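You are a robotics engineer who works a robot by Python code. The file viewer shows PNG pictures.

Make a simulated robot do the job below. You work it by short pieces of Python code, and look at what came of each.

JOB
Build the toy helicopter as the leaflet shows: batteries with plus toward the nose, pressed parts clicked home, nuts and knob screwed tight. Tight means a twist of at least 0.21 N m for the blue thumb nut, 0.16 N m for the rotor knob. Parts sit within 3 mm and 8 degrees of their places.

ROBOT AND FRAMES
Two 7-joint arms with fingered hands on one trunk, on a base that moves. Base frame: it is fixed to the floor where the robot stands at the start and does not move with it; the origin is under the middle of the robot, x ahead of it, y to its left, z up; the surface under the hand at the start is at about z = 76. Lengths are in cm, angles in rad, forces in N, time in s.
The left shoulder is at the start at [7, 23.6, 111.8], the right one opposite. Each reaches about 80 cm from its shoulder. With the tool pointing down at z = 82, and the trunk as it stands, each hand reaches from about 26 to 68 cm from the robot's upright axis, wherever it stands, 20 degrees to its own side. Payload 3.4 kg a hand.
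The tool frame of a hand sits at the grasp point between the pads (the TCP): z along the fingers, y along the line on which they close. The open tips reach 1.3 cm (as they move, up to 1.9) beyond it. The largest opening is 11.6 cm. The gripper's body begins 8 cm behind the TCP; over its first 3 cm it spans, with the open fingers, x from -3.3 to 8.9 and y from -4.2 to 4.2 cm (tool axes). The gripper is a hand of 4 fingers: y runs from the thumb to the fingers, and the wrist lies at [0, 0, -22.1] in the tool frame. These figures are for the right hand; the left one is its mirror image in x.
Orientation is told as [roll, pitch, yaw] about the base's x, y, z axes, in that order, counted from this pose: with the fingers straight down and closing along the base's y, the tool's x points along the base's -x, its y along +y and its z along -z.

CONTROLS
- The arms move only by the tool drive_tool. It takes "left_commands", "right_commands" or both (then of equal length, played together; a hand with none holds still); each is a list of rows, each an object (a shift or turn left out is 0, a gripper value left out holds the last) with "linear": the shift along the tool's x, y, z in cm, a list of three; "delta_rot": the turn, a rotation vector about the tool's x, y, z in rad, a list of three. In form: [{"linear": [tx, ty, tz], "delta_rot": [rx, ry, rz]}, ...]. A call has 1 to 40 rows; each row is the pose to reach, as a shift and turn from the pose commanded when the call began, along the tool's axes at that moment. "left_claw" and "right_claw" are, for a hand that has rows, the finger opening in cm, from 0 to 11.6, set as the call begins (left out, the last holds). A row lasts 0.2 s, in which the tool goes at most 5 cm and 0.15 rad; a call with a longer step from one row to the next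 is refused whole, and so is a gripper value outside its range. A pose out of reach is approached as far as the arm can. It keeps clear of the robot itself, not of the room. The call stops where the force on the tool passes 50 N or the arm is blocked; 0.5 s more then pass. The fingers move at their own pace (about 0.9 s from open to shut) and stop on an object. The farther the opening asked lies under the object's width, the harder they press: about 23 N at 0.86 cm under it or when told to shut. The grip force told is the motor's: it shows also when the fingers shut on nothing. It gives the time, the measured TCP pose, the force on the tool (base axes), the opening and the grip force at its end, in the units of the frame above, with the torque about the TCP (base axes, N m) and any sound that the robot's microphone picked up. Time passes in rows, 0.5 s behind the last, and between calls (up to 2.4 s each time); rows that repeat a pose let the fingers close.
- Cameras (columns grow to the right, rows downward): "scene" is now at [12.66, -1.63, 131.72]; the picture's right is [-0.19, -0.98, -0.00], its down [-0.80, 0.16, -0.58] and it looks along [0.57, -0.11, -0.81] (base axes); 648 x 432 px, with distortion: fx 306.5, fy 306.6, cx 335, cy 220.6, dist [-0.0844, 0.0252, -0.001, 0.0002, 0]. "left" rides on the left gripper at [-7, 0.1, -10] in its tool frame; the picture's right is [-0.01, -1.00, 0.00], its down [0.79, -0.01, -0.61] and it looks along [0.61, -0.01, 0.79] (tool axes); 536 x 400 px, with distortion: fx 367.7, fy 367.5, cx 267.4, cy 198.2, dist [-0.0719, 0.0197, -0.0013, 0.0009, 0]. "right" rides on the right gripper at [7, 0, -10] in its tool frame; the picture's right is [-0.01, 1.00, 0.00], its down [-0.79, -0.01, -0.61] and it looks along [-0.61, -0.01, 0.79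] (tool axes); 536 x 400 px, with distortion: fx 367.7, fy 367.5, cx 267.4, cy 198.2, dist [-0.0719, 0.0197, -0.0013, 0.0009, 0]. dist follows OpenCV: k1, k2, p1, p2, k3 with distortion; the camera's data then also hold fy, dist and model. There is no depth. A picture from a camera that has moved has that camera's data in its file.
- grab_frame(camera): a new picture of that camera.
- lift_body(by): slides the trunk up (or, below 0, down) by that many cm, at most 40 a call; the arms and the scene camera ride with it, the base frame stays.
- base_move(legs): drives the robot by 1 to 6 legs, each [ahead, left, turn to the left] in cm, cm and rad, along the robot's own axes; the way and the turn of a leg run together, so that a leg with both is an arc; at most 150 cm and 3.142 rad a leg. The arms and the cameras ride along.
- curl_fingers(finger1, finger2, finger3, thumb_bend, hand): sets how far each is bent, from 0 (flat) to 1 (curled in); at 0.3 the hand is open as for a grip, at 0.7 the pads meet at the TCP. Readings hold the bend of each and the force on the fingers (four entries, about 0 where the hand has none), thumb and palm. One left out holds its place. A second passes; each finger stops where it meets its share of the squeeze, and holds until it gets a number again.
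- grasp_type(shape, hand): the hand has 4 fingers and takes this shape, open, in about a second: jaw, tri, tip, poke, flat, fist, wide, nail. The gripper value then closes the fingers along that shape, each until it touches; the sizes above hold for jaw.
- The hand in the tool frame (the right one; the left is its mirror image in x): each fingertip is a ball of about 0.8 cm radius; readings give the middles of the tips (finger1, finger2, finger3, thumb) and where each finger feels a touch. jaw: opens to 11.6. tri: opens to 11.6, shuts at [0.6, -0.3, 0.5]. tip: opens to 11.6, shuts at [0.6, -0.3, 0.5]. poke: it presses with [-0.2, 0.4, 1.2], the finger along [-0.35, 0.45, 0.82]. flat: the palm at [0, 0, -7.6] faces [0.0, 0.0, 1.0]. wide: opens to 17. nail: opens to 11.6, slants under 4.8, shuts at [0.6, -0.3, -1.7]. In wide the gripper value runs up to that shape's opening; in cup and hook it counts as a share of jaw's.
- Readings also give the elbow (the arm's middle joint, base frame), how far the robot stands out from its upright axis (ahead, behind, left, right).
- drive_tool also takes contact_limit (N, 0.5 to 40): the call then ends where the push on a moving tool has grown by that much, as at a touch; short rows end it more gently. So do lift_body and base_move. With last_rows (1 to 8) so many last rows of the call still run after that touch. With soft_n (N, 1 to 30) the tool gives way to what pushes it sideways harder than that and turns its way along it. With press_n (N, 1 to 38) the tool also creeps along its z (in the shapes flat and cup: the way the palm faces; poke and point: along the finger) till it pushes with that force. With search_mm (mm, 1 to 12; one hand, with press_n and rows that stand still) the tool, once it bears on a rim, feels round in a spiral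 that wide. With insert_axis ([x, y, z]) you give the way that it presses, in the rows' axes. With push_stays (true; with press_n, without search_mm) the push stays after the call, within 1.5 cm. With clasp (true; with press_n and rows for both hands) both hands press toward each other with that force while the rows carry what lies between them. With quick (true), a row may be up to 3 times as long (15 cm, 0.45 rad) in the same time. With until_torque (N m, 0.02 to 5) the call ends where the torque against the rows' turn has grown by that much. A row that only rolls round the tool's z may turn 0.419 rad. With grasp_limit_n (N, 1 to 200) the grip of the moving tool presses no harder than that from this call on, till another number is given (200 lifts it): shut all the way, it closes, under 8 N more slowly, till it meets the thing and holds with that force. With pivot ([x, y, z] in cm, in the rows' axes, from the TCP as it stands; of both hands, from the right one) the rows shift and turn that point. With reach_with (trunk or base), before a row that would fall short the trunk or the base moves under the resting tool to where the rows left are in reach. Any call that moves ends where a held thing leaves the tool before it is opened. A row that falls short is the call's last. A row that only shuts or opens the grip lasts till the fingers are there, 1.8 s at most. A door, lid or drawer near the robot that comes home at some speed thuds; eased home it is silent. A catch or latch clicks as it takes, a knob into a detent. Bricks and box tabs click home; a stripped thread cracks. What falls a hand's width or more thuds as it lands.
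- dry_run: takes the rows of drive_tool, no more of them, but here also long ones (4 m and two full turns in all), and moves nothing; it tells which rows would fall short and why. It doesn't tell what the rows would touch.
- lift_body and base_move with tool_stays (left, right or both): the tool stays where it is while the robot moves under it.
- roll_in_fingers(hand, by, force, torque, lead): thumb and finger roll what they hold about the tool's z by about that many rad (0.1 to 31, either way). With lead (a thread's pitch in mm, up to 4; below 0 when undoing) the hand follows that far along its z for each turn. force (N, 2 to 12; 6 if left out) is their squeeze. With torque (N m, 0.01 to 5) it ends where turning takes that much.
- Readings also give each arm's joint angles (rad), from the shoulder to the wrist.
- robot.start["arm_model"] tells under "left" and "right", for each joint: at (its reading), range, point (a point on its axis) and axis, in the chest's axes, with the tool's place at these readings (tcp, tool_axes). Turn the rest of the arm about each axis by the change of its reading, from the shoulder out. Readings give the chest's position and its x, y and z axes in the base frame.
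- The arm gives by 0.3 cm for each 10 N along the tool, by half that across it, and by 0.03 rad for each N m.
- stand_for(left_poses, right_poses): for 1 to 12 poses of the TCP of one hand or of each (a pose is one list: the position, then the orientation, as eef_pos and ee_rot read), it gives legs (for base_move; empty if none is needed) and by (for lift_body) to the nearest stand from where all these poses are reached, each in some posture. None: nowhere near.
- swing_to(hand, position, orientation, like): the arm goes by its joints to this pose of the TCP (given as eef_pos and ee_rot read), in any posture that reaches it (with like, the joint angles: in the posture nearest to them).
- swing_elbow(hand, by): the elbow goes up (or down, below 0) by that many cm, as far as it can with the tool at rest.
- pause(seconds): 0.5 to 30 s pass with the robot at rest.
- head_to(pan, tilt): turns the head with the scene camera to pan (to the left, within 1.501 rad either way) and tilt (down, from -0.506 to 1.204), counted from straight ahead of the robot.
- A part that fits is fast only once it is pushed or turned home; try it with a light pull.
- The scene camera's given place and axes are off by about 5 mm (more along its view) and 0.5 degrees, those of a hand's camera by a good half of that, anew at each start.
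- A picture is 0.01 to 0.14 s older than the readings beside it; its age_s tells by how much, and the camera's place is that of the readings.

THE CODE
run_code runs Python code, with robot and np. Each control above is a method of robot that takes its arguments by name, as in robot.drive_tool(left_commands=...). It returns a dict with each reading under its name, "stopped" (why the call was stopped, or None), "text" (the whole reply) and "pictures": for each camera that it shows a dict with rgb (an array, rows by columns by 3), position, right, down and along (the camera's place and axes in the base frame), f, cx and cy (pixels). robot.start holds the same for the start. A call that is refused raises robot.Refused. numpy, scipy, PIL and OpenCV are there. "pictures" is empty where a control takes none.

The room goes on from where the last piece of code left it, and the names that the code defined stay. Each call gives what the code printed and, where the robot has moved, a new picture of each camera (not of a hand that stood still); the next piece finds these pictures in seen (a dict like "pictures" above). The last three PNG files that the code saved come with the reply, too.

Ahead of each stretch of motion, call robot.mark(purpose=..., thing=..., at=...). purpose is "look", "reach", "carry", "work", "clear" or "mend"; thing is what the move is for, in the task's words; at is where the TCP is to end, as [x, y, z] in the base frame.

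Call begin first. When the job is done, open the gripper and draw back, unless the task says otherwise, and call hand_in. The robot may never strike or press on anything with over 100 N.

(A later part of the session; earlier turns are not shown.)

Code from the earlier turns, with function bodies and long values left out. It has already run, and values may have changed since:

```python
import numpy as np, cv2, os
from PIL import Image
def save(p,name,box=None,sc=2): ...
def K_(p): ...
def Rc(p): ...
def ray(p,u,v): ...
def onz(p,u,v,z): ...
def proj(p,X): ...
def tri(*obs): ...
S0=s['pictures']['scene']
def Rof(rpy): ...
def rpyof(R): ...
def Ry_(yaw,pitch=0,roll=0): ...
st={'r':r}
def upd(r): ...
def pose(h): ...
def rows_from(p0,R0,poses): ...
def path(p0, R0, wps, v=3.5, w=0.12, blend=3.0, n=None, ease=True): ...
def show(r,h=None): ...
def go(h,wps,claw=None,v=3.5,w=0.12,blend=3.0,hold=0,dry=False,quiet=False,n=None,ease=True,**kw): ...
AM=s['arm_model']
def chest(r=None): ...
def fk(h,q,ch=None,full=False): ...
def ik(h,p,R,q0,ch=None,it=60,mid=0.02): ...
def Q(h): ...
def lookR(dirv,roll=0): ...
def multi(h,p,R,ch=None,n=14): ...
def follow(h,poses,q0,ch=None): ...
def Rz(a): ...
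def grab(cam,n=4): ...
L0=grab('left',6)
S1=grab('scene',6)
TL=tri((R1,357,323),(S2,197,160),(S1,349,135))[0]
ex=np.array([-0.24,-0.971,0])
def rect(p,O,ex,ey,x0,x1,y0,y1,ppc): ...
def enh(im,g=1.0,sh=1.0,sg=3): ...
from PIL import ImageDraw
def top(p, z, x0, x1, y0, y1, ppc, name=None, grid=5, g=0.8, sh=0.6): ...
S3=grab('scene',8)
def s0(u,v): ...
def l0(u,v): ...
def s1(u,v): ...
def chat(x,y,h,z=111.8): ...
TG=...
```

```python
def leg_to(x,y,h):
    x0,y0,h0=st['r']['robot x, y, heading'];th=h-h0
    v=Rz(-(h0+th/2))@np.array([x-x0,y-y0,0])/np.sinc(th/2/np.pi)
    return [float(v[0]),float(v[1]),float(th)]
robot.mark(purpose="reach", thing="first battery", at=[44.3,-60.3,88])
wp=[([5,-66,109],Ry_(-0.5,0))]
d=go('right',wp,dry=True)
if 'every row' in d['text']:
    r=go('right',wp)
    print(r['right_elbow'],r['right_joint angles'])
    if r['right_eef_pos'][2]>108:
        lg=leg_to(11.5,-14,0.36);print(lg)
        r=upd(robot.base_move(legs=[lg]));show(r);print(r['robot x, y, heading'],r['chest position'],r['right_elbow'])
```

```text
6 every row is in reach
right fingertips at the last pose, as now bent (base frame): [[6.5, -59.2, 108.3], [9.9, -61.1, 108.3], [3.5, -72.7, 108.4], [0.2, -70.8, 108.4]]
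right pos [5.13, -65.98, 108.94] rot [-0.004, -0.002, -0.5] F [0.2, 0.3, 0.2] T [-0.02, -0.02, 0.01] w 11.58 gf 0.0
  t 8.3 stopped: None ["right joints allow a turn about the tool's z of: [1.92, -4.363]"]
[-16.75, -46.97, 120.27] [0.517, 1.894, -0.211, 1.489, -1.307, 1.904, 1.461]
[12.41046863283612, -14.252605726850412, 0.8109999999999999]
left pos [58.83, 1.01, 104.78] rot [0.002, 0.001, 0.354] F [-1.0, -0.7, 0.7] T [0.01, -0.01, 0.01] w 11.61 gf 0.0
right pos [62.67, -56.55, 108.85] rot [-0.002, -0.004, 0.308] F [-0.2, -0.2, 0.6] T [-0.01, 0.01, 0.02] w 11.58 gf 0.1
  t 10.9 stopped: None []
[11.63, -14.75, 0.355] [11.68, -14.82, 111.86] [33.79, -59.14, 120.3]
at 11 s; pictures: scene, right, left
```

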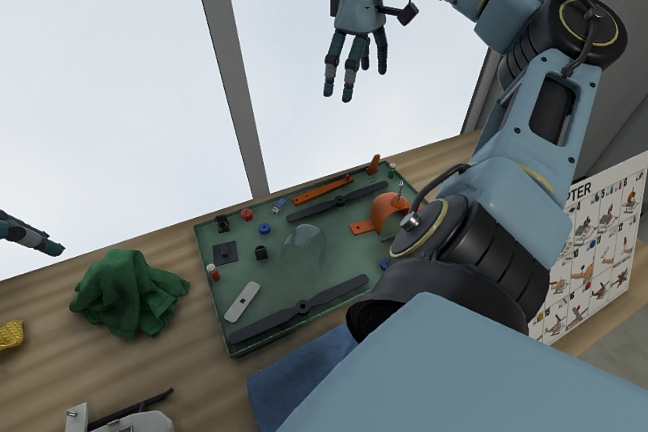

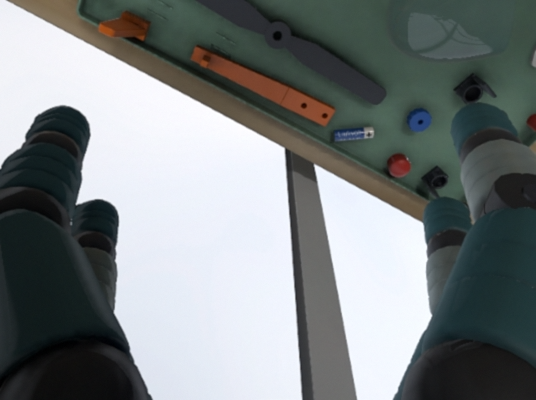

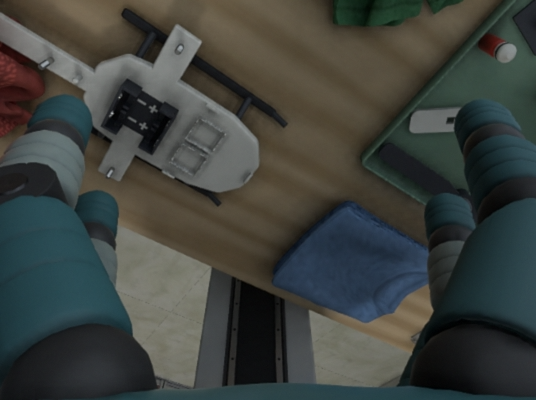

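```python
R3=grab('right',6);L3=grab('left',6);S4=grab('scene',6)
r=upd(robot.grasp_type(shape='tip',hand='right'))
print(r['text'])
R3b=grab('right',3);S4b=grab('scene',3)
save(R3b,'a.png',None,2);save(S4b,'b.png',(280,0,440,120),6);save(L3,'c.png',(0,0,320,220),4)
```

```text
time_s: 11.8
left_eef_pos: [59.0, 1.01, 104.87]
left_ee_rot: [0.002, 0.001, 0.354]
left_force: [-0.1, -0.9, 0.4]
left_wrist_torque: [0.0, -0.01, 0.03]
left_gripper_width: 11.61
left_gripper_force: 0.1
left_shape: jaw
left_bend: [0.3, 0.3, 0.3, 0.3]
left_finger forces: [0.0, 0.0, 0.1, 0.0, 0.0, 0.0]
left_fingertips: [[-1.92, 6.56, 0.46], [1.92, 6.63, 0.5], [1.87, -6.57, 0.49], [-1.89, -6.6, 0.4]]
left_joint angles: [1.751, 0.066, -1.318, 1.129, -1.518, 1.885, -0.476]
left_elbow: [35.55, 18.47, 117.6]
right_eef_pos: [62.62, -56.68, 108.84]
right_ee_rot: [-0.002, -0.002, 0.308]
right_force: [-0.1, -0.4, -0.3]
right_wrist_torque: [0.0, -0.03, 0.02]
right_gripper_width: 11.58
right_gripper_force: 0.2
right_shape: tip
right_bend: [0.3, 0.3, 0.3, 0.3]
right_finger forces: [0.0, 0.0, 0.1, 0.0, 0.0, 0.0]
right_fingertips: [[1.85, 6.62, 0.47], [-1.9, 6.62, 0.49], [-1.84, -6.61, 0.44], [1.88, -6.62, 0.4]]
right_joint angles: [0.517, 1.894, -0.211, 1.487, -1.307, 1.904, 1.461]
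right_elbow: [33.79, -59.14, 120.3]
trunk travel left (down, up): [-62.6, 31.4]
robot x, y, heading: [11.62, -14.75, 0.355]
stands out: [59.5, 26.3, 29.5, 64.8]
chest position: [11.9, -14.75, 111.84]
chest axes: [[0.9378, 0.3471, -0.0024], [-0.3471, 0.9378, 0.002], [0.0029, -0.0011, 1.0]]
head pan, tilt: [-1.052, 0.85]
at 12 s; pictures: scene, a.png, b.png, c.png
```

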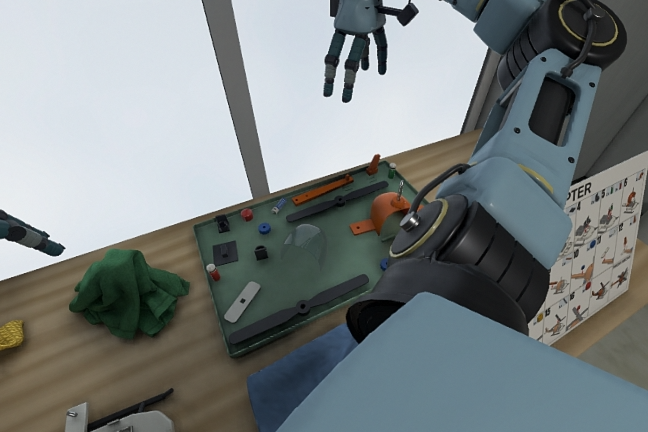

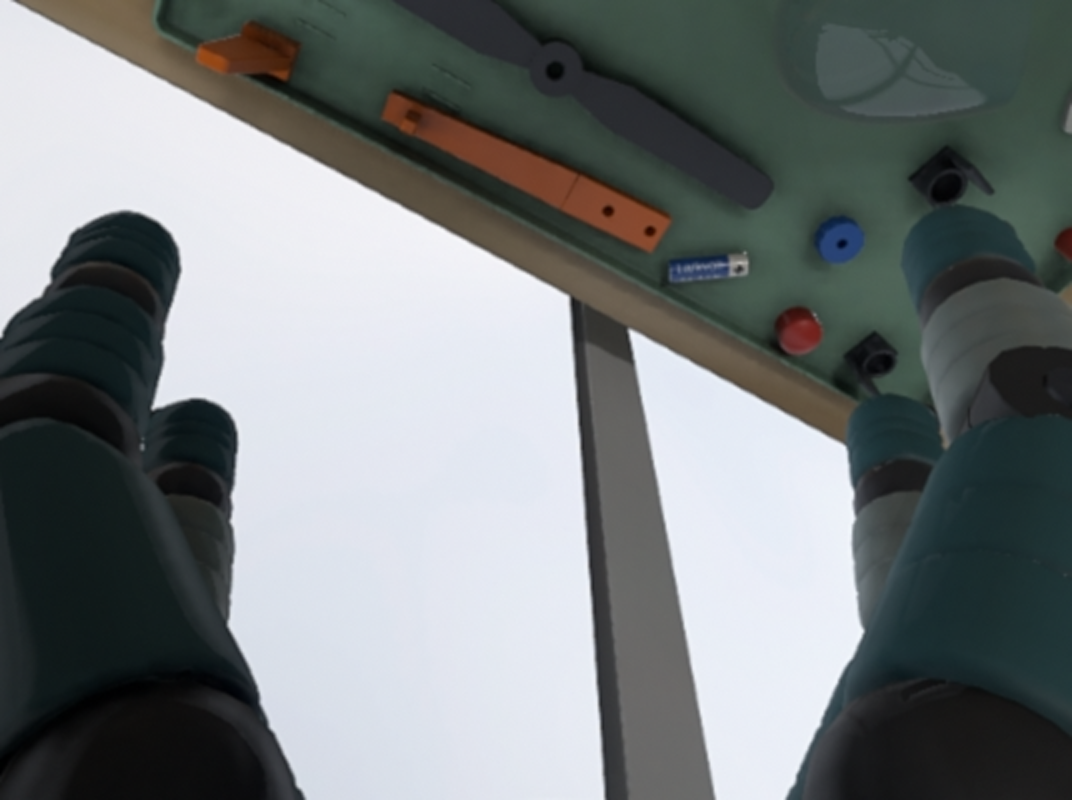

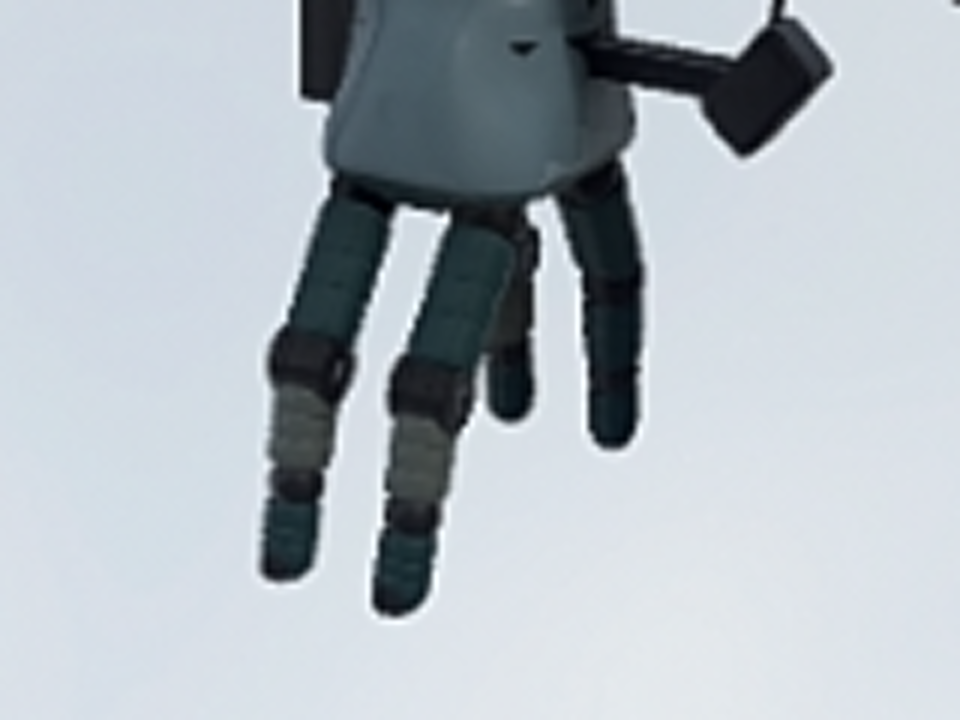

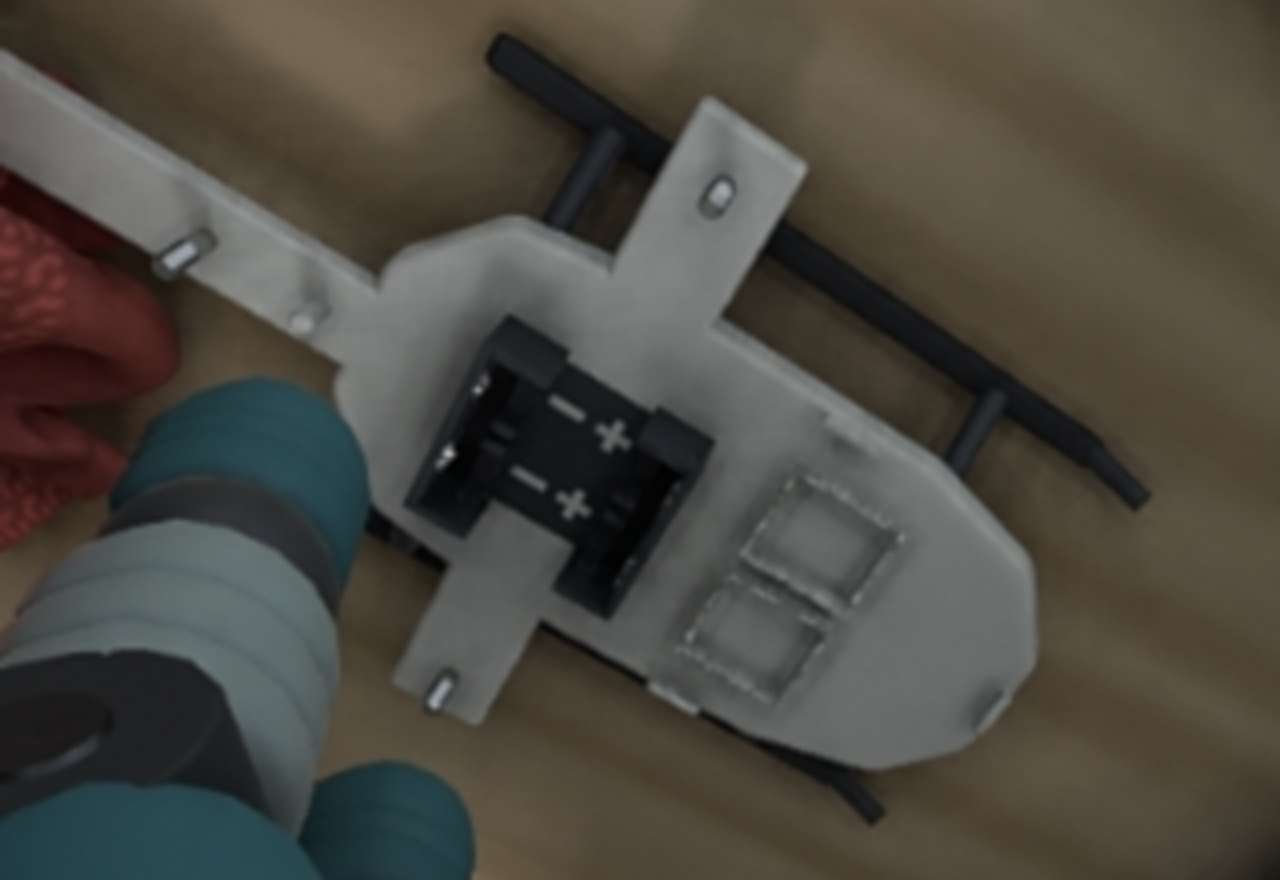

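```python
def go2(wl,wr,cl=None,cr=None,v=3.5,w=0.12,blend=3.0,dry=False,**kw):
    pl,Rl_=pose('left');pr,Rr_=pose('right')
    n=max(len(path(pl,Rl_,wl,v,w,blend)),len(path(pr,Rr_,wr,v,w,blend)))
    a=dict(left_commands=rows_from(pl,Rl_,path(pl,Rl_,wl,v,w,blend,n)),right_commands=rows_from(pr,Rr_,path(pr,Rr_,wr,v,w,blend,n)))
    if dry:
        d=robot.dry_run(**a);print(n,d['text']);return d
    if cl is not None:a['left_claw']=cl
    if cr is not None:a['right_claw']=cr
    r=upd(robot.drive_tool(**a,**kw));show(r);return r
def lookL(dirv):
    d=np.array(dirv,float);d/=np.linalg.norm(d)
    yaw=np.arctan2(-d[1],-d[0]);dn=np.arcsin(-d[2])
    return Ry_(yaw,(np.arctan2(0.79,0.61)-dn))
CAML=np.array([-7,0.1,-10.])
tgt=np.array([45,8,80.]);dv=np.array([-0.6*0.766,0.8*0.766,0.643])
RO=lookL(-dv);pO=tgt+34*dv-RO@CAML;print(pO,rpyof(RO),RO@np.array([0.61,0,0.79]),-dv)
print(tri((S3,140,166),(S1,295.5,132),(S4,402,182)))
wl=[([45,16,99],Ry_(1.3,0.1)),(pO,RO)]
wr=[([44.5,-60,101],Ry_(0.28)),([42,-61,95],Ry_(0.28))]
d=go2(wl,wr,dry=True)
```

```text
[34.837 21.718 93.585] [0.    0.215 2.214] [ 0.459 -0.612 -0.642] [ 0.46  -0.613 -0.643]
(array([ 47.76 , -55.883,  93.854]), [0.48, 0.58, 0.11])
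18 every row is in reach
left fingertips at the last pose, as now bent (base frame): [[28.3, 19.2, 92.7], [30.5, 16.2, 93.5], [41.1, 24.1, 93.5], [38.8, 27.1, 92.7]]
right fingertips at the last pose, as now bent (base frame): [[38.3, -55.1, 94.4], [42.0, -54.1, 94.4], [45.7, -66.7, 94.4], [42.0, -67.8, 94.4]]
at 12 s; pictures: scene
```

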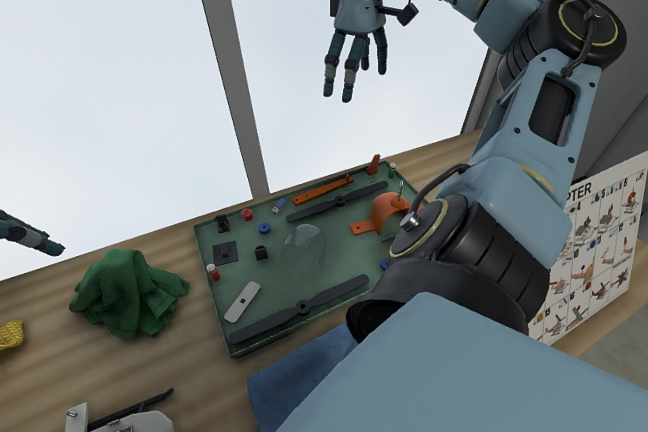

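```python
robot.mark(purpose="reach", thing="first battery", at=[42,-61,95])
r=go2(wl,wr,cr=2.6)
print(r['right_fingertips'],r['right_bend'],r['right_elbow'],r['right_joint angles'],r['left_elbow'],r['chest position'])
R4=grab('right',6);L4=grab('left',6)
save(R4,'a.png',None,2);save(L4,'b.png',None,2)
```

```text
left pos [34.63, 21.7, 93.45] rot [-0.003, 0.217, 2.215] F [0.2, 0.2, 0.2] T [-0.04, -0.01, 0.0] w 11.61 gf 0.1
right pos [41.83, -60.84, 94.88] rot [-0.002, -0.001, 0.285] F [0.6, 0.9, 0.5] T [0.03, -0.01, -0.01] w 2.45 gf 0.0
  t 16.7 stopped: None ["left joints allow a turn about the tool's z of: [4.014, -1.745]", "right joints allow a turn about the tool's z of: [1.571, -4.189]"]
[[1.93, 2.23, 0.52], [-1.9, 2.08, 0.5], [-1.91, -2.04, 0.58], [1.94, -2.18, 0.56]] [0.61, 0.61, 0.61, 0.62] [12.16, -57.93, 109.54] [1.707, 2.562, -1.428, 2.21, -1.534, 1.813, 1.285] [3.39, 36.54, 112.5] [11.6, -14.66, 112.2]
at 17 s; pictures: scene, right, left, a.png, b.png
```

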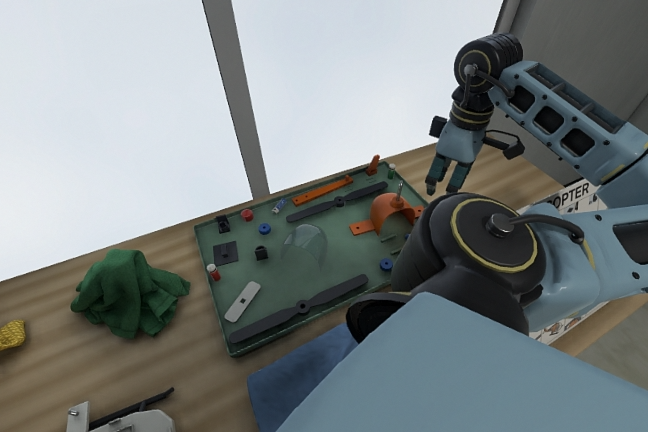

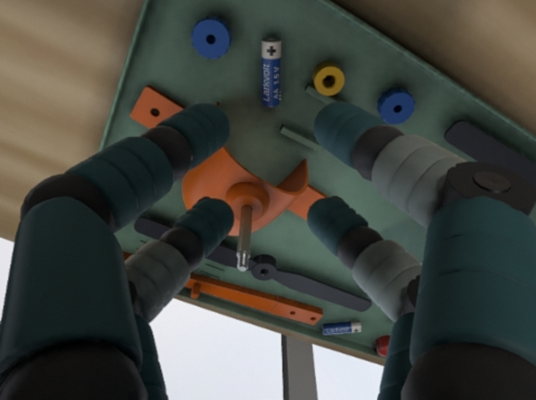

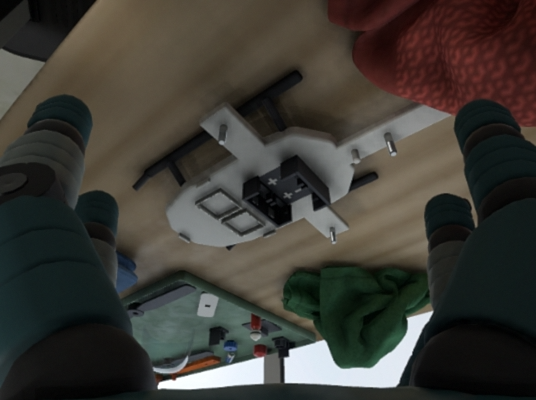

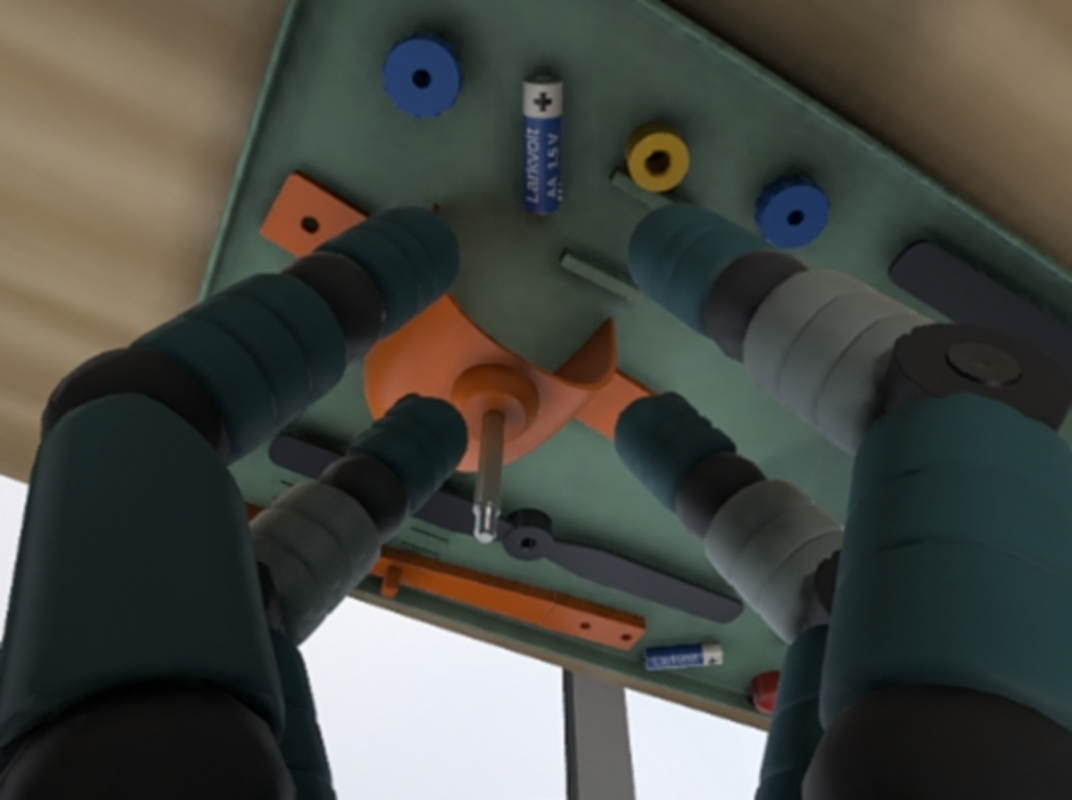

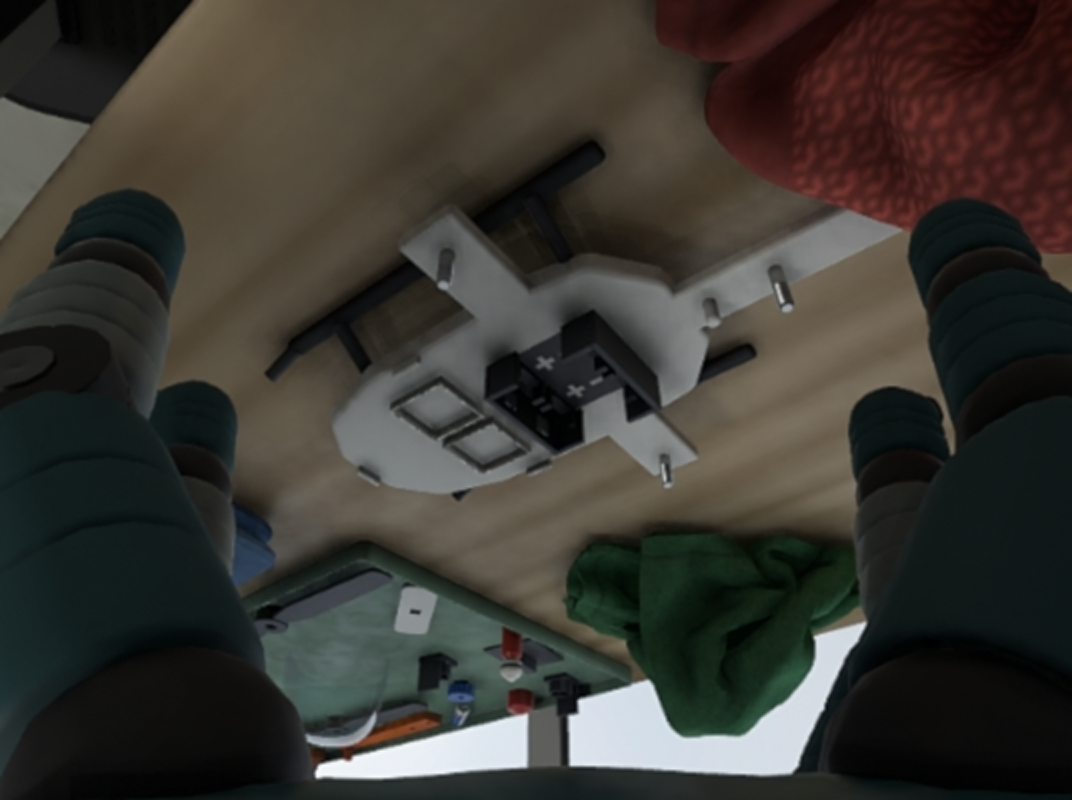

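```python
print(r['left_joint angles'])
def follow2(h,poses,q0,ch=None,mid=0.0,it=6):
    q=np.array(q0);out=[]
    for p,R in poses:
        q,e1,e2,mg=ik(h,p,R,q,ch,it=it+8 if mid else it,mid=mid);out.append((q.copy(),e1,mg))
    return out
qa=[0.517,1.894,-0.211,1.487,-1.307,1.904,1.461]
ps=path(np.array([62.62,-56.68,108.84]),Ry_(0.308),wr,n=40)
for mid in (0,0.02):
    o=follow2('right',ps,qa,mid=mid);print(mid,o[-1],fk('right',o[-1][0],None,True)[2][3])
qa=[1.751,0.066,-1.318,1.129,-1.518,1.885,-0.476]
ps=path(np.array([59,1,104.87]),Ry_(0.354),wl,n=40)
for mid in (0,0.02):
    o=follow2('left',ps,qa,mid=mid);print(mid,o[-1],fk('left',o[-1][0],None,True)[2][3])
def seg_dist(a,b,c,d):
    t=np.linspace(0,1,30)[:,None];A=a+(b-a)*t;B=c+(d-c)*t
    return np.linalg.norm(A[:,None]-B[None],axis=2).min()
LT0=TL;LT1=TL+42*ex
def leaf(h,q,ch=None):
    p,R,pts,ax=fk(h,q,ch,True)
    return round(min(seg_dist(pts[1],pts[3],LT0,LT1),seg_dist(pts[3],pts[5],LT0,LT1)),1)
ps=path(*pose('right'),[([44,-60.3,77],Ry_(0.28))],n=9,ease=False)
for q,e,mg in follow2('right',ps,Q('right')): print(q,round(e,1),fk('right',q,None,True)[2][3],leaf('right',q))
```

```text
[1.571, 1.555, -1.454, 2.377, -1.393, 1.456, 1.114]
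0 (array([ 1.432,  2.546, -1.378,  2.198, -1.405,  1.6  ,  1.27 ]), np.float64(1.3241841872440372), np.float64(0.020000000000000018)) [ 12.711 -58.108 115.68 ]
0.02 (array([ 1.452,  2.546, -1.381,  2.198, -1.414,  1.615,  1.272]), np.float64(1.2177877629366354), np.float64(0.020000000000000018)) [ 12.654 -58.131 115.272]
0 (array([ 1.377,  1.532, -1.261,  2.363, -1.399,  1.466,  1.121]), np.float64(2.6586074758753436e-14), np.float64(0.15058483621159668)) [  3.864  36.855 112.297]
0.02 (array([ 1.611,  1.534, -1.498,  2.363, -1.395,  1.458,  1.12 ]), np.float64(2.1316282072803006e-14), np.float64(0.15058216884639242)) [  3.837  36.848 112.535]
[ 1.715  2.546 -1.506  2.216 -1.583  1.759  1.287] 0.6 [ 12.684 -58.168 109.39 ] 9.4
[ 1.719  2.546 -1.576  2.218 -1.626  1.707  1.288] 0.7 [ 12.728 -58.158 109.11 ] 8.3
[ 1.719  2.546 -1.645  2.214 -1.667  1.652  1.29 ] 0.6 [ 12.75  -58.143 108.917] 7.3
[ 1.717  2.546 -1.714  2.205 -1.707  1.595  1.294] 0.4 [ 12.755 -58.123 108.75 ] 6.3
[ 1.72   2.546 -1.783  2.19  -1.746  1.541  1.3  ] 0.1 [ 12.764 -58.089 108.497] 5.2
[ 1.728  2.536 -1.852  2.171 -1.786  1.49   1.306] 0.0 [ 13.02  -58.176 108.166] 4.1
[ 1.739  2.518 -1.921  2.146 -1.824  1.44   1.313] 0.0 [ 13.456 -58.344 107.8  ] 3.0
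[ 1.753  2.498 -1.99   2.117 -1.86   1.39   1.321] 0.0 [ 13.974 -58.531 107.394] 2.0
[ 1.771  2.475 -2.06   2.083 -1.893  1.341  1.33 ] 0.0 [ 14.569 -58.726 106.944] 1.0
at 17 s; pictures: none, as the robot has not moved
```

```python
def swivel(h,q,p,R,ch=None,sgn=1,steps=80):
    q=np.array(q,float);rg=np.array(AM[h]['range']);out=[];prev=None
    for k in range(steps):
        pp,RR,pts,axs=fk(h,q,ch,True)
        J=np.vstack([np.cross(axs,pp-pts).T/30,axs.T]);nv=np.linalg.svd(J)[2][-1]
        if prev is None:
            dz=fk(h,q+1e-3*nv,ch,True)[2][3][2]-pts[3][2];nv=nv*np.sign(dz)*sgn
        elif nv@prev<0: nv=-nv
        prev=nv
        q,e1,e2,mg=ik(h,p,R,q+0.05*nv,ch,it=3,mid=0)
        out.append((q.copy(),e1,fk(h,q,ch,True)[2][3]))
        if e1>0.8: break
    return out
for z in (92,89,86):
    ps=path(*pose('right'),[([43,-60.5,z],Ry_(0.28))],n=4,ease=False)
    q=follow2('right',ps,Q('right'))[-1][0]
    o=swivel('right',q,*ps[-1])
    print(z,leaf('right',q))
    for q2,e,el in o[::6]:
        q3=follow2('right',path(*ps[-1],[([42.5,-60.8,77],Ry_(0.28))],n=6),q2)[-1][0]
        print('   ',q2,round(e,1),el,'-> at pick',fk('right',q3,None,True)[2][3],leaf('right',q3))
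```

```text
92 8.9
    [ 1.677  2.535 -1.532  2.206 -1.582  1.705  1.314] 0.0 [ 12.859 -58.342 110.123] -> at pick [ 13.365 -58.29  107.766] 1.0
    [ 1.457  2.546 -1.481  2.206 -1.479  1.538  1.308] 0.0 [ 12.643 -58.172 114.875] -> at pick [ 14.968 -59.475 112.177] 3.5
    [ 1.25   2.546 -1.436  2.207 -1.378  1.38   1.285] 0.7 [ 13.589 -57.803 119.239] -> at pick [ 17.237 -60.056 116.201] 5.8
89 7.3
    [ 1.685  2.546 -1.637  2.208 -1.648  1.628  1.308] 0.0 [ 12.653 -58.18  109.644] -> at pick [ 13.346 -58.267 107.695] 1.0
    [ 1.464  2.539 -1.585  2.208 -1.544  1.461  1.313] 0.0 [ 12.769 -58.289 114.408] -> at pick [ 14.96  -59.471 112.159] 3.5
    [ 1.244  2.541 -1.533  2.208 -1.439  1.295  1.299] 0.0 [ 13.67  -57.901 119.05 ] -> at pick [ 17.369 -60.07  116.396] 5.9
    [ 1.028  2.546 -1.484  2.208 -1.326  1.134  1.266] 0.2 [ 15.421 -57.133 123.304] -> at pick [ 20.309 -60.049 120.043] 8.1
    [ 0.831  2.546 -1.442  2.208 -1.207  0.989  1.214] 0.9 [ 17.834 -56.225 126.685] -> at pick [ 23.424 -59.528 122.899] 9.8
86 5.8
    [ 1.684  2.546 -1.739  2.198 -1.708  1.543  1.307] 0.0 [ 12.654 -58.15  109.376] -> at pick [ 13.359 -58.284 107.747] 1.0
    [ 1.464  2.521 -1.688  2.198 -1.605  1.377  1.321] 0.0 [ 13.163 -58.53  114.088] -> at pick [ 15.026 -59.501 112.301] 3.6
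    [ 1.243  2.505 -1.631  2.198 -1.502  1.213  1.318] 0.0 [ 14.435 -58.412 118.595] -> at pick [ 17.422 -60.076 116.472] 6.0
    [ 1.024  2.499 -1.571  2.198 -1.392  1.053  1.296] 0.0 [ 16.361 -57.813 122.731] -> at pick [ 20.319 -60.048 120.054] 8.1
    [ 0.81   2.504 -1.513  2.198 -1.268  0.9    1.251] 0.0 [ 18.819 -56.788 126.343] -> at pick [ 23.551 -59.498 122.999] 9.9
    [ 0.607  2.518 -1.46   2.198 -1.124  0.76   1.176] 0.0 [ 21.623 -55.435 129.289] -> at pick [ 27.009 -58.494 125.308] 11.4
    [ 0.425  2.538 -1.417  2.198 -0.955  0.642  1.068] 0.0 [ 24.506 -53.911 131.476] -> at pick [ 30.378 -57.185 126.891] 12.5
    [ 0.273  2.546 -1.384  2.198 -0.77   0.552  0.932] 0.6 [ 27.312 -52.686 132.671] -> at pick [ 32.938 -55.995 127.7  ] 13.2
at 17 s; pictures: none, as the robot has not moved
```

```python
def crop(p,name,box,sc=8,g=0.6,sh=0.8,tick=10,pts=None,lines=None,ret=False):
    im=(p['rgb'] if isinstance(p,dict) else p);x0,y0,x1,y1=[int(b) for b in box]
    x0=max(x0,0);y0=max(y0,0);x1=min(x1,im.shape[1]);y1=min(y1,im.shape[0])
    c=cv2.resize(np.ascontiguousarray(im[y0:y1,x0:x1]),None,fx=sc,fy=sc,interpolation=cv2.INTER_CUBIC)
    I=Image.fromarray(enh(c,g,sh,sc*0.9));d=ImageDraw.Draw(I,'RGBA')
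    f=lambda u,v:((u-x0+.5)*sc-.5,(v-y0+.5)*sc-.5)
    if tick:
        for u in range(-(-x0//tick)*tick,x1,tick):
            X=f(u,0)[0];d.line([(X,0),(X,8)],fill=(255,255,0,255));d.text((X+2,8),str(u),fill=(255,255,0,255))
        for v in range(-(-y0//tick)*tick,y1,tick):
            Y=f(0,v)[1];d.line([(0,Y),(8,Y)],fill=(255,255,0,255));d.text((10,Y-5),str(v),fill=(255,255,0,255))
    if lines is not None:
        for L in lines:
            col=(255,0,255,200)
            if isinstance(L,tuple): L,col=L
            uv=np.atleast_2d(proj(p,L));d.line([f(*a) for a in uv],fill=col,width=1)
    if pts is not None:
        for a in np.atleast_2d(proj(p,pts)):
            X,Y=f(*a);d.line([(X-5,Y),(X+5,Y)],fill=(255,0,0,255));d.line([(X,Y-5),(X,Y+5)],fill=(255,0,0,255))
    if name: I.save(name)
    crop.last[name]=(p,x0,y0,sc)
    if ret: return I
crop.last={}
def px(name,X,Y):
    p,x0,y0,sc=crop.last[name];return (p,x0+(X+.5)/sc-.5,y0+(Y+.5)/sc-.5)
L4=grab('left',16)
crop(L0,'a.png',(95,20,195,120),11,0.5);crop(L3,'b.png',(90,68,190,168),11,0.5);crop(L4,'c.png',(232,140,342,240),11,0.5)
```

```text
at 17 s; pictures: a.png, b.png, c.png
```

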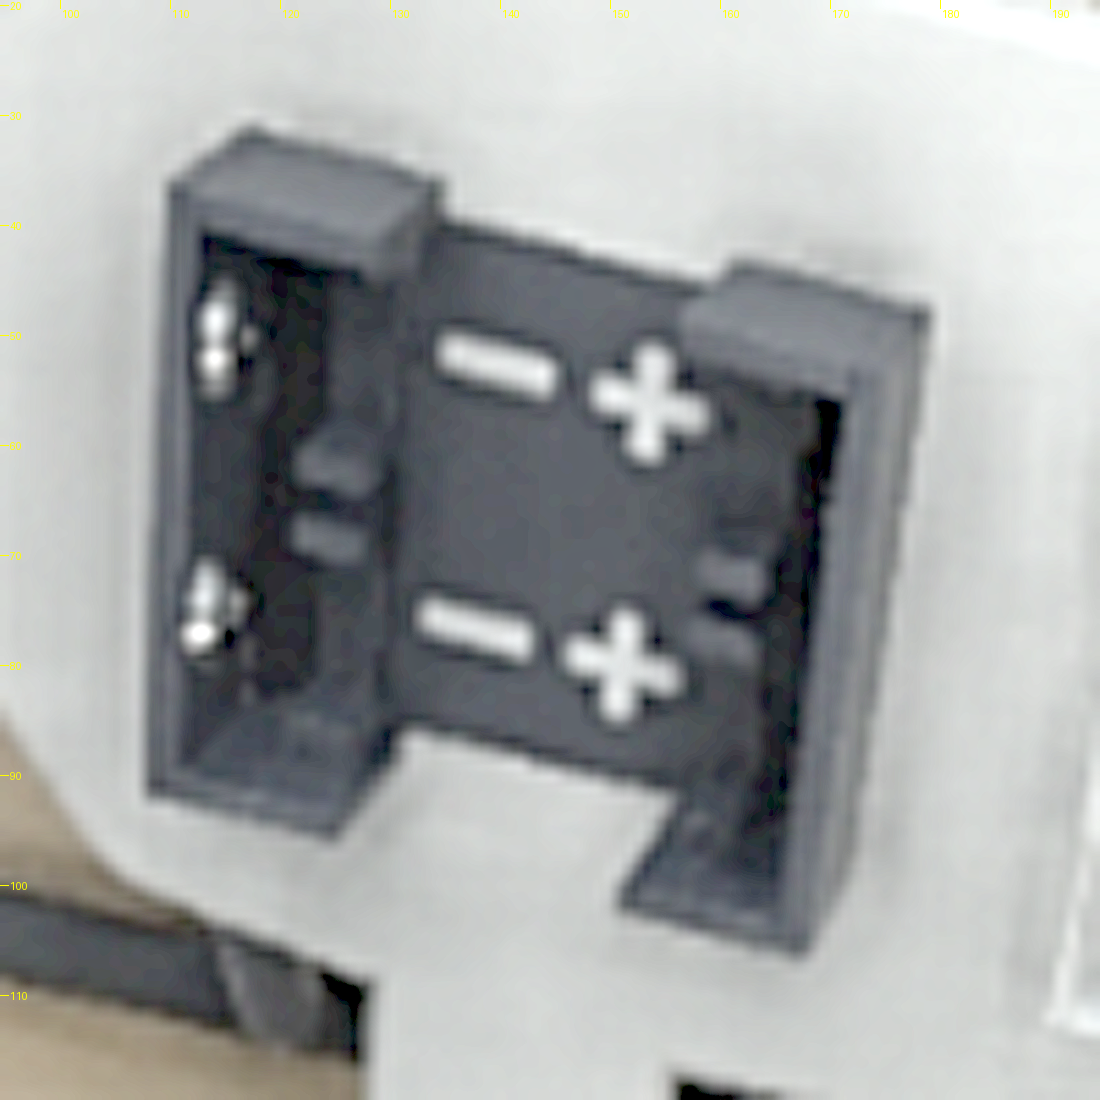

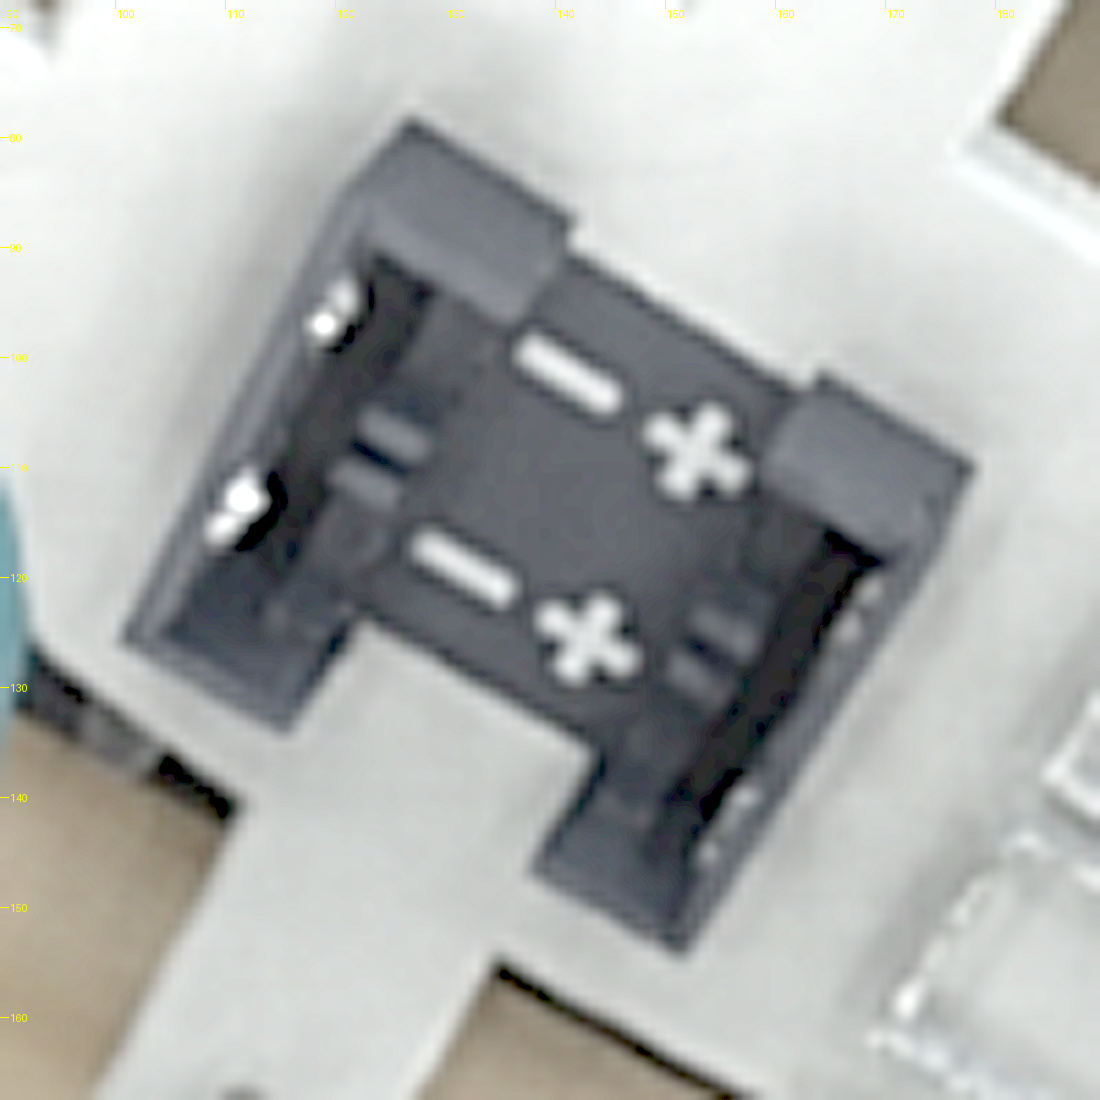

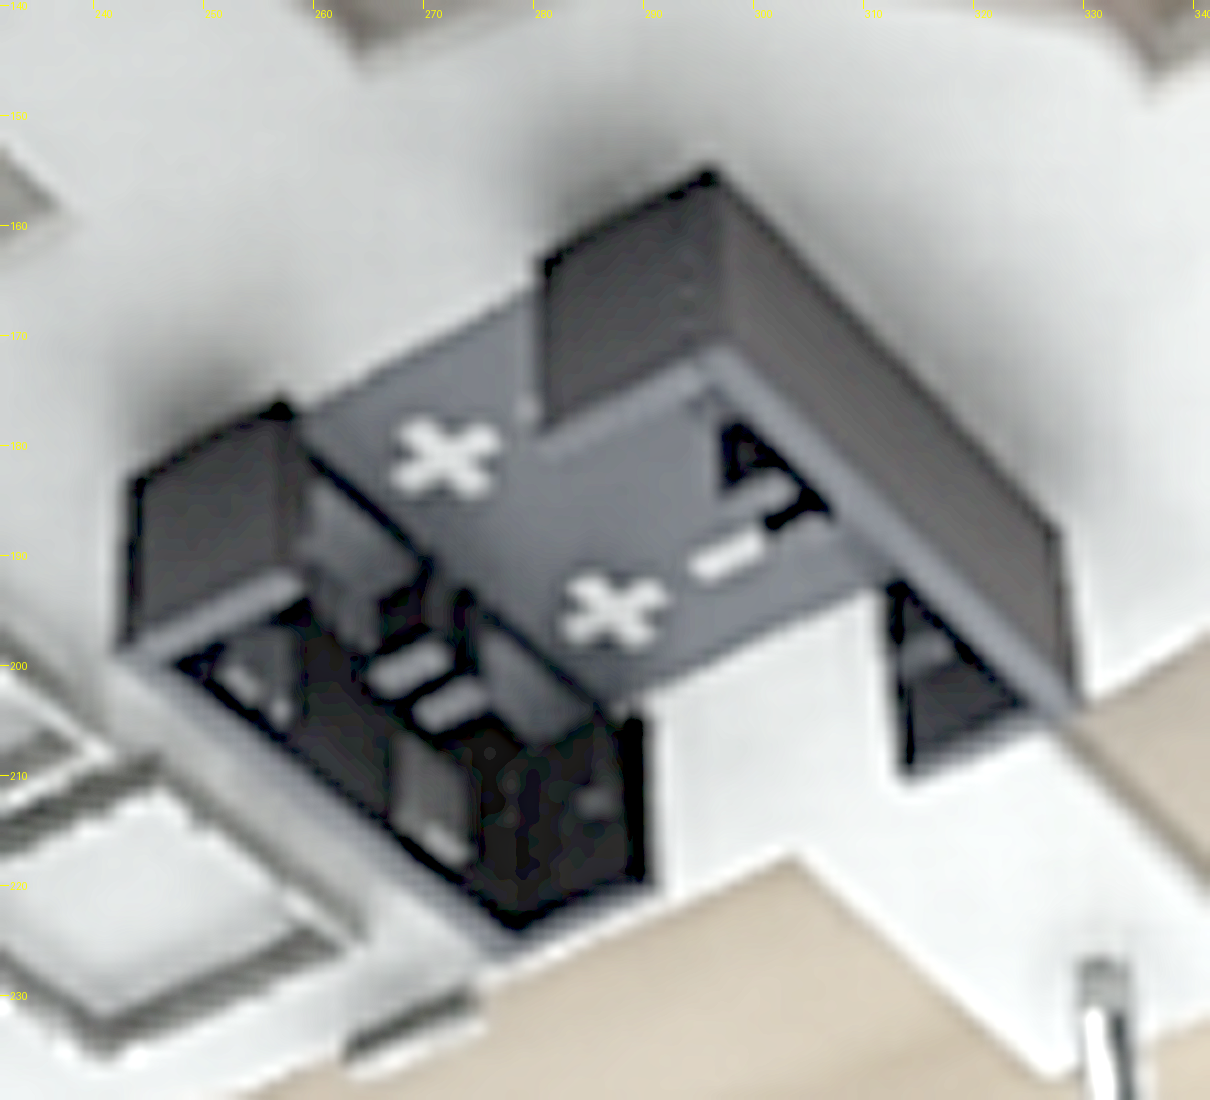

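```python
OB={}  # name -> list of (pic,u,v)
def ob(n,*o): OB.setdefault(n,[]).extend(o)
A_=lambda x,y:px('a.png',x,y);B_=lambda x,y:px('b.png',x,y);C_=lambda x,y:px('c.png',x,y)
ob('plusR',A_(623,665),B_(587,640),C_(446,458))
ob('plusL',A_(650,405),B_(697,452),C_(614,611))
ob('minusR',A_(476,629),B_(464,569))
ob('minusL',A_(496,367),B_(568,374),C_(727,556))
ob('box_top_rearR',A_(143,795),B_(120,640),C_(722,347))
ob('box_top_frontR',A_(803,960),B_(683,960),C_(110,652))
ob('box_bot_rearL',A_(252,122),B_(410,113),C_(1063,528))
ob('box_bot_frontL',A_(932,305),B_(979,466))
ob('box_top_rearL',A_(165,183),C_(1083,712))
ob('box_top_cutrearR',A_(337,842),B_(287,738),C_(533,436))
ob('box_top_cutfrontR',A_(612,910),B_(527,872),C_(283,570))
ob('box_bot_cutrearL',A_(447,175),B_(580,217))
ob('box_bot_cutfrontL',A_(738,254),B_(820,368))
for k,v in OB.items(): print(k,tri(*v))
crop(L0,'a.png',(0,0,300,165),4.4,0.7);crop(L3,'b.png',(0,0,300,215),4.4,0.7);crop(L4,'c.png',(120,60,420,260),4.4,0.7)
```

```text
plusR (array([44.274,  9.742, 79.292]), [0.05, 0.01, 0.04])
plusL (array([46.591,  9.098, 79.294]), [0.05, 0.02, 0.04])
minusR (array([44.51 , 11.049, 79.109]), [0.0, 0.0])
minusL (array([46.916, 10.34 , 79.338]), [0.03, 0.07, 0.06])
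box_top_rearR (array([43.853, 13.541, 81.225]), [0.06, 0.04, 0.02])
box_top_frontR (array([42.28 ,  7.96 , 81.192]), [0.05, 0.03, 0.03])
box_bot_rearL (array([48.934, 12.148, 79.238]), [0.07, 0.02, 0.05])
box_bot_frontL (array([47.33 ,  6.551, 79.139]), [0.01, 0.01])
box_top_rearL (array([48.909, 12.139, 81.24 ]), [0.02, 0.02])
box_top_cutrearR (array([43.378, 11.935, 81.19 ]), [0.04, 0.02, 0.03])
box_top_cutfrontR (array([42.761,  9.579, 81.216]), [0.05, 0.03, 0.06])
box_bot_cutrearL (array([48.41 , 10.578, 79.055]), [0.0, 0.0])
box_bot_cutfrontL (array([47.746,  8.181, 79.081]), [0.01, 0.01])
at 17 s; pictures: a.png, b.png, c.png
```

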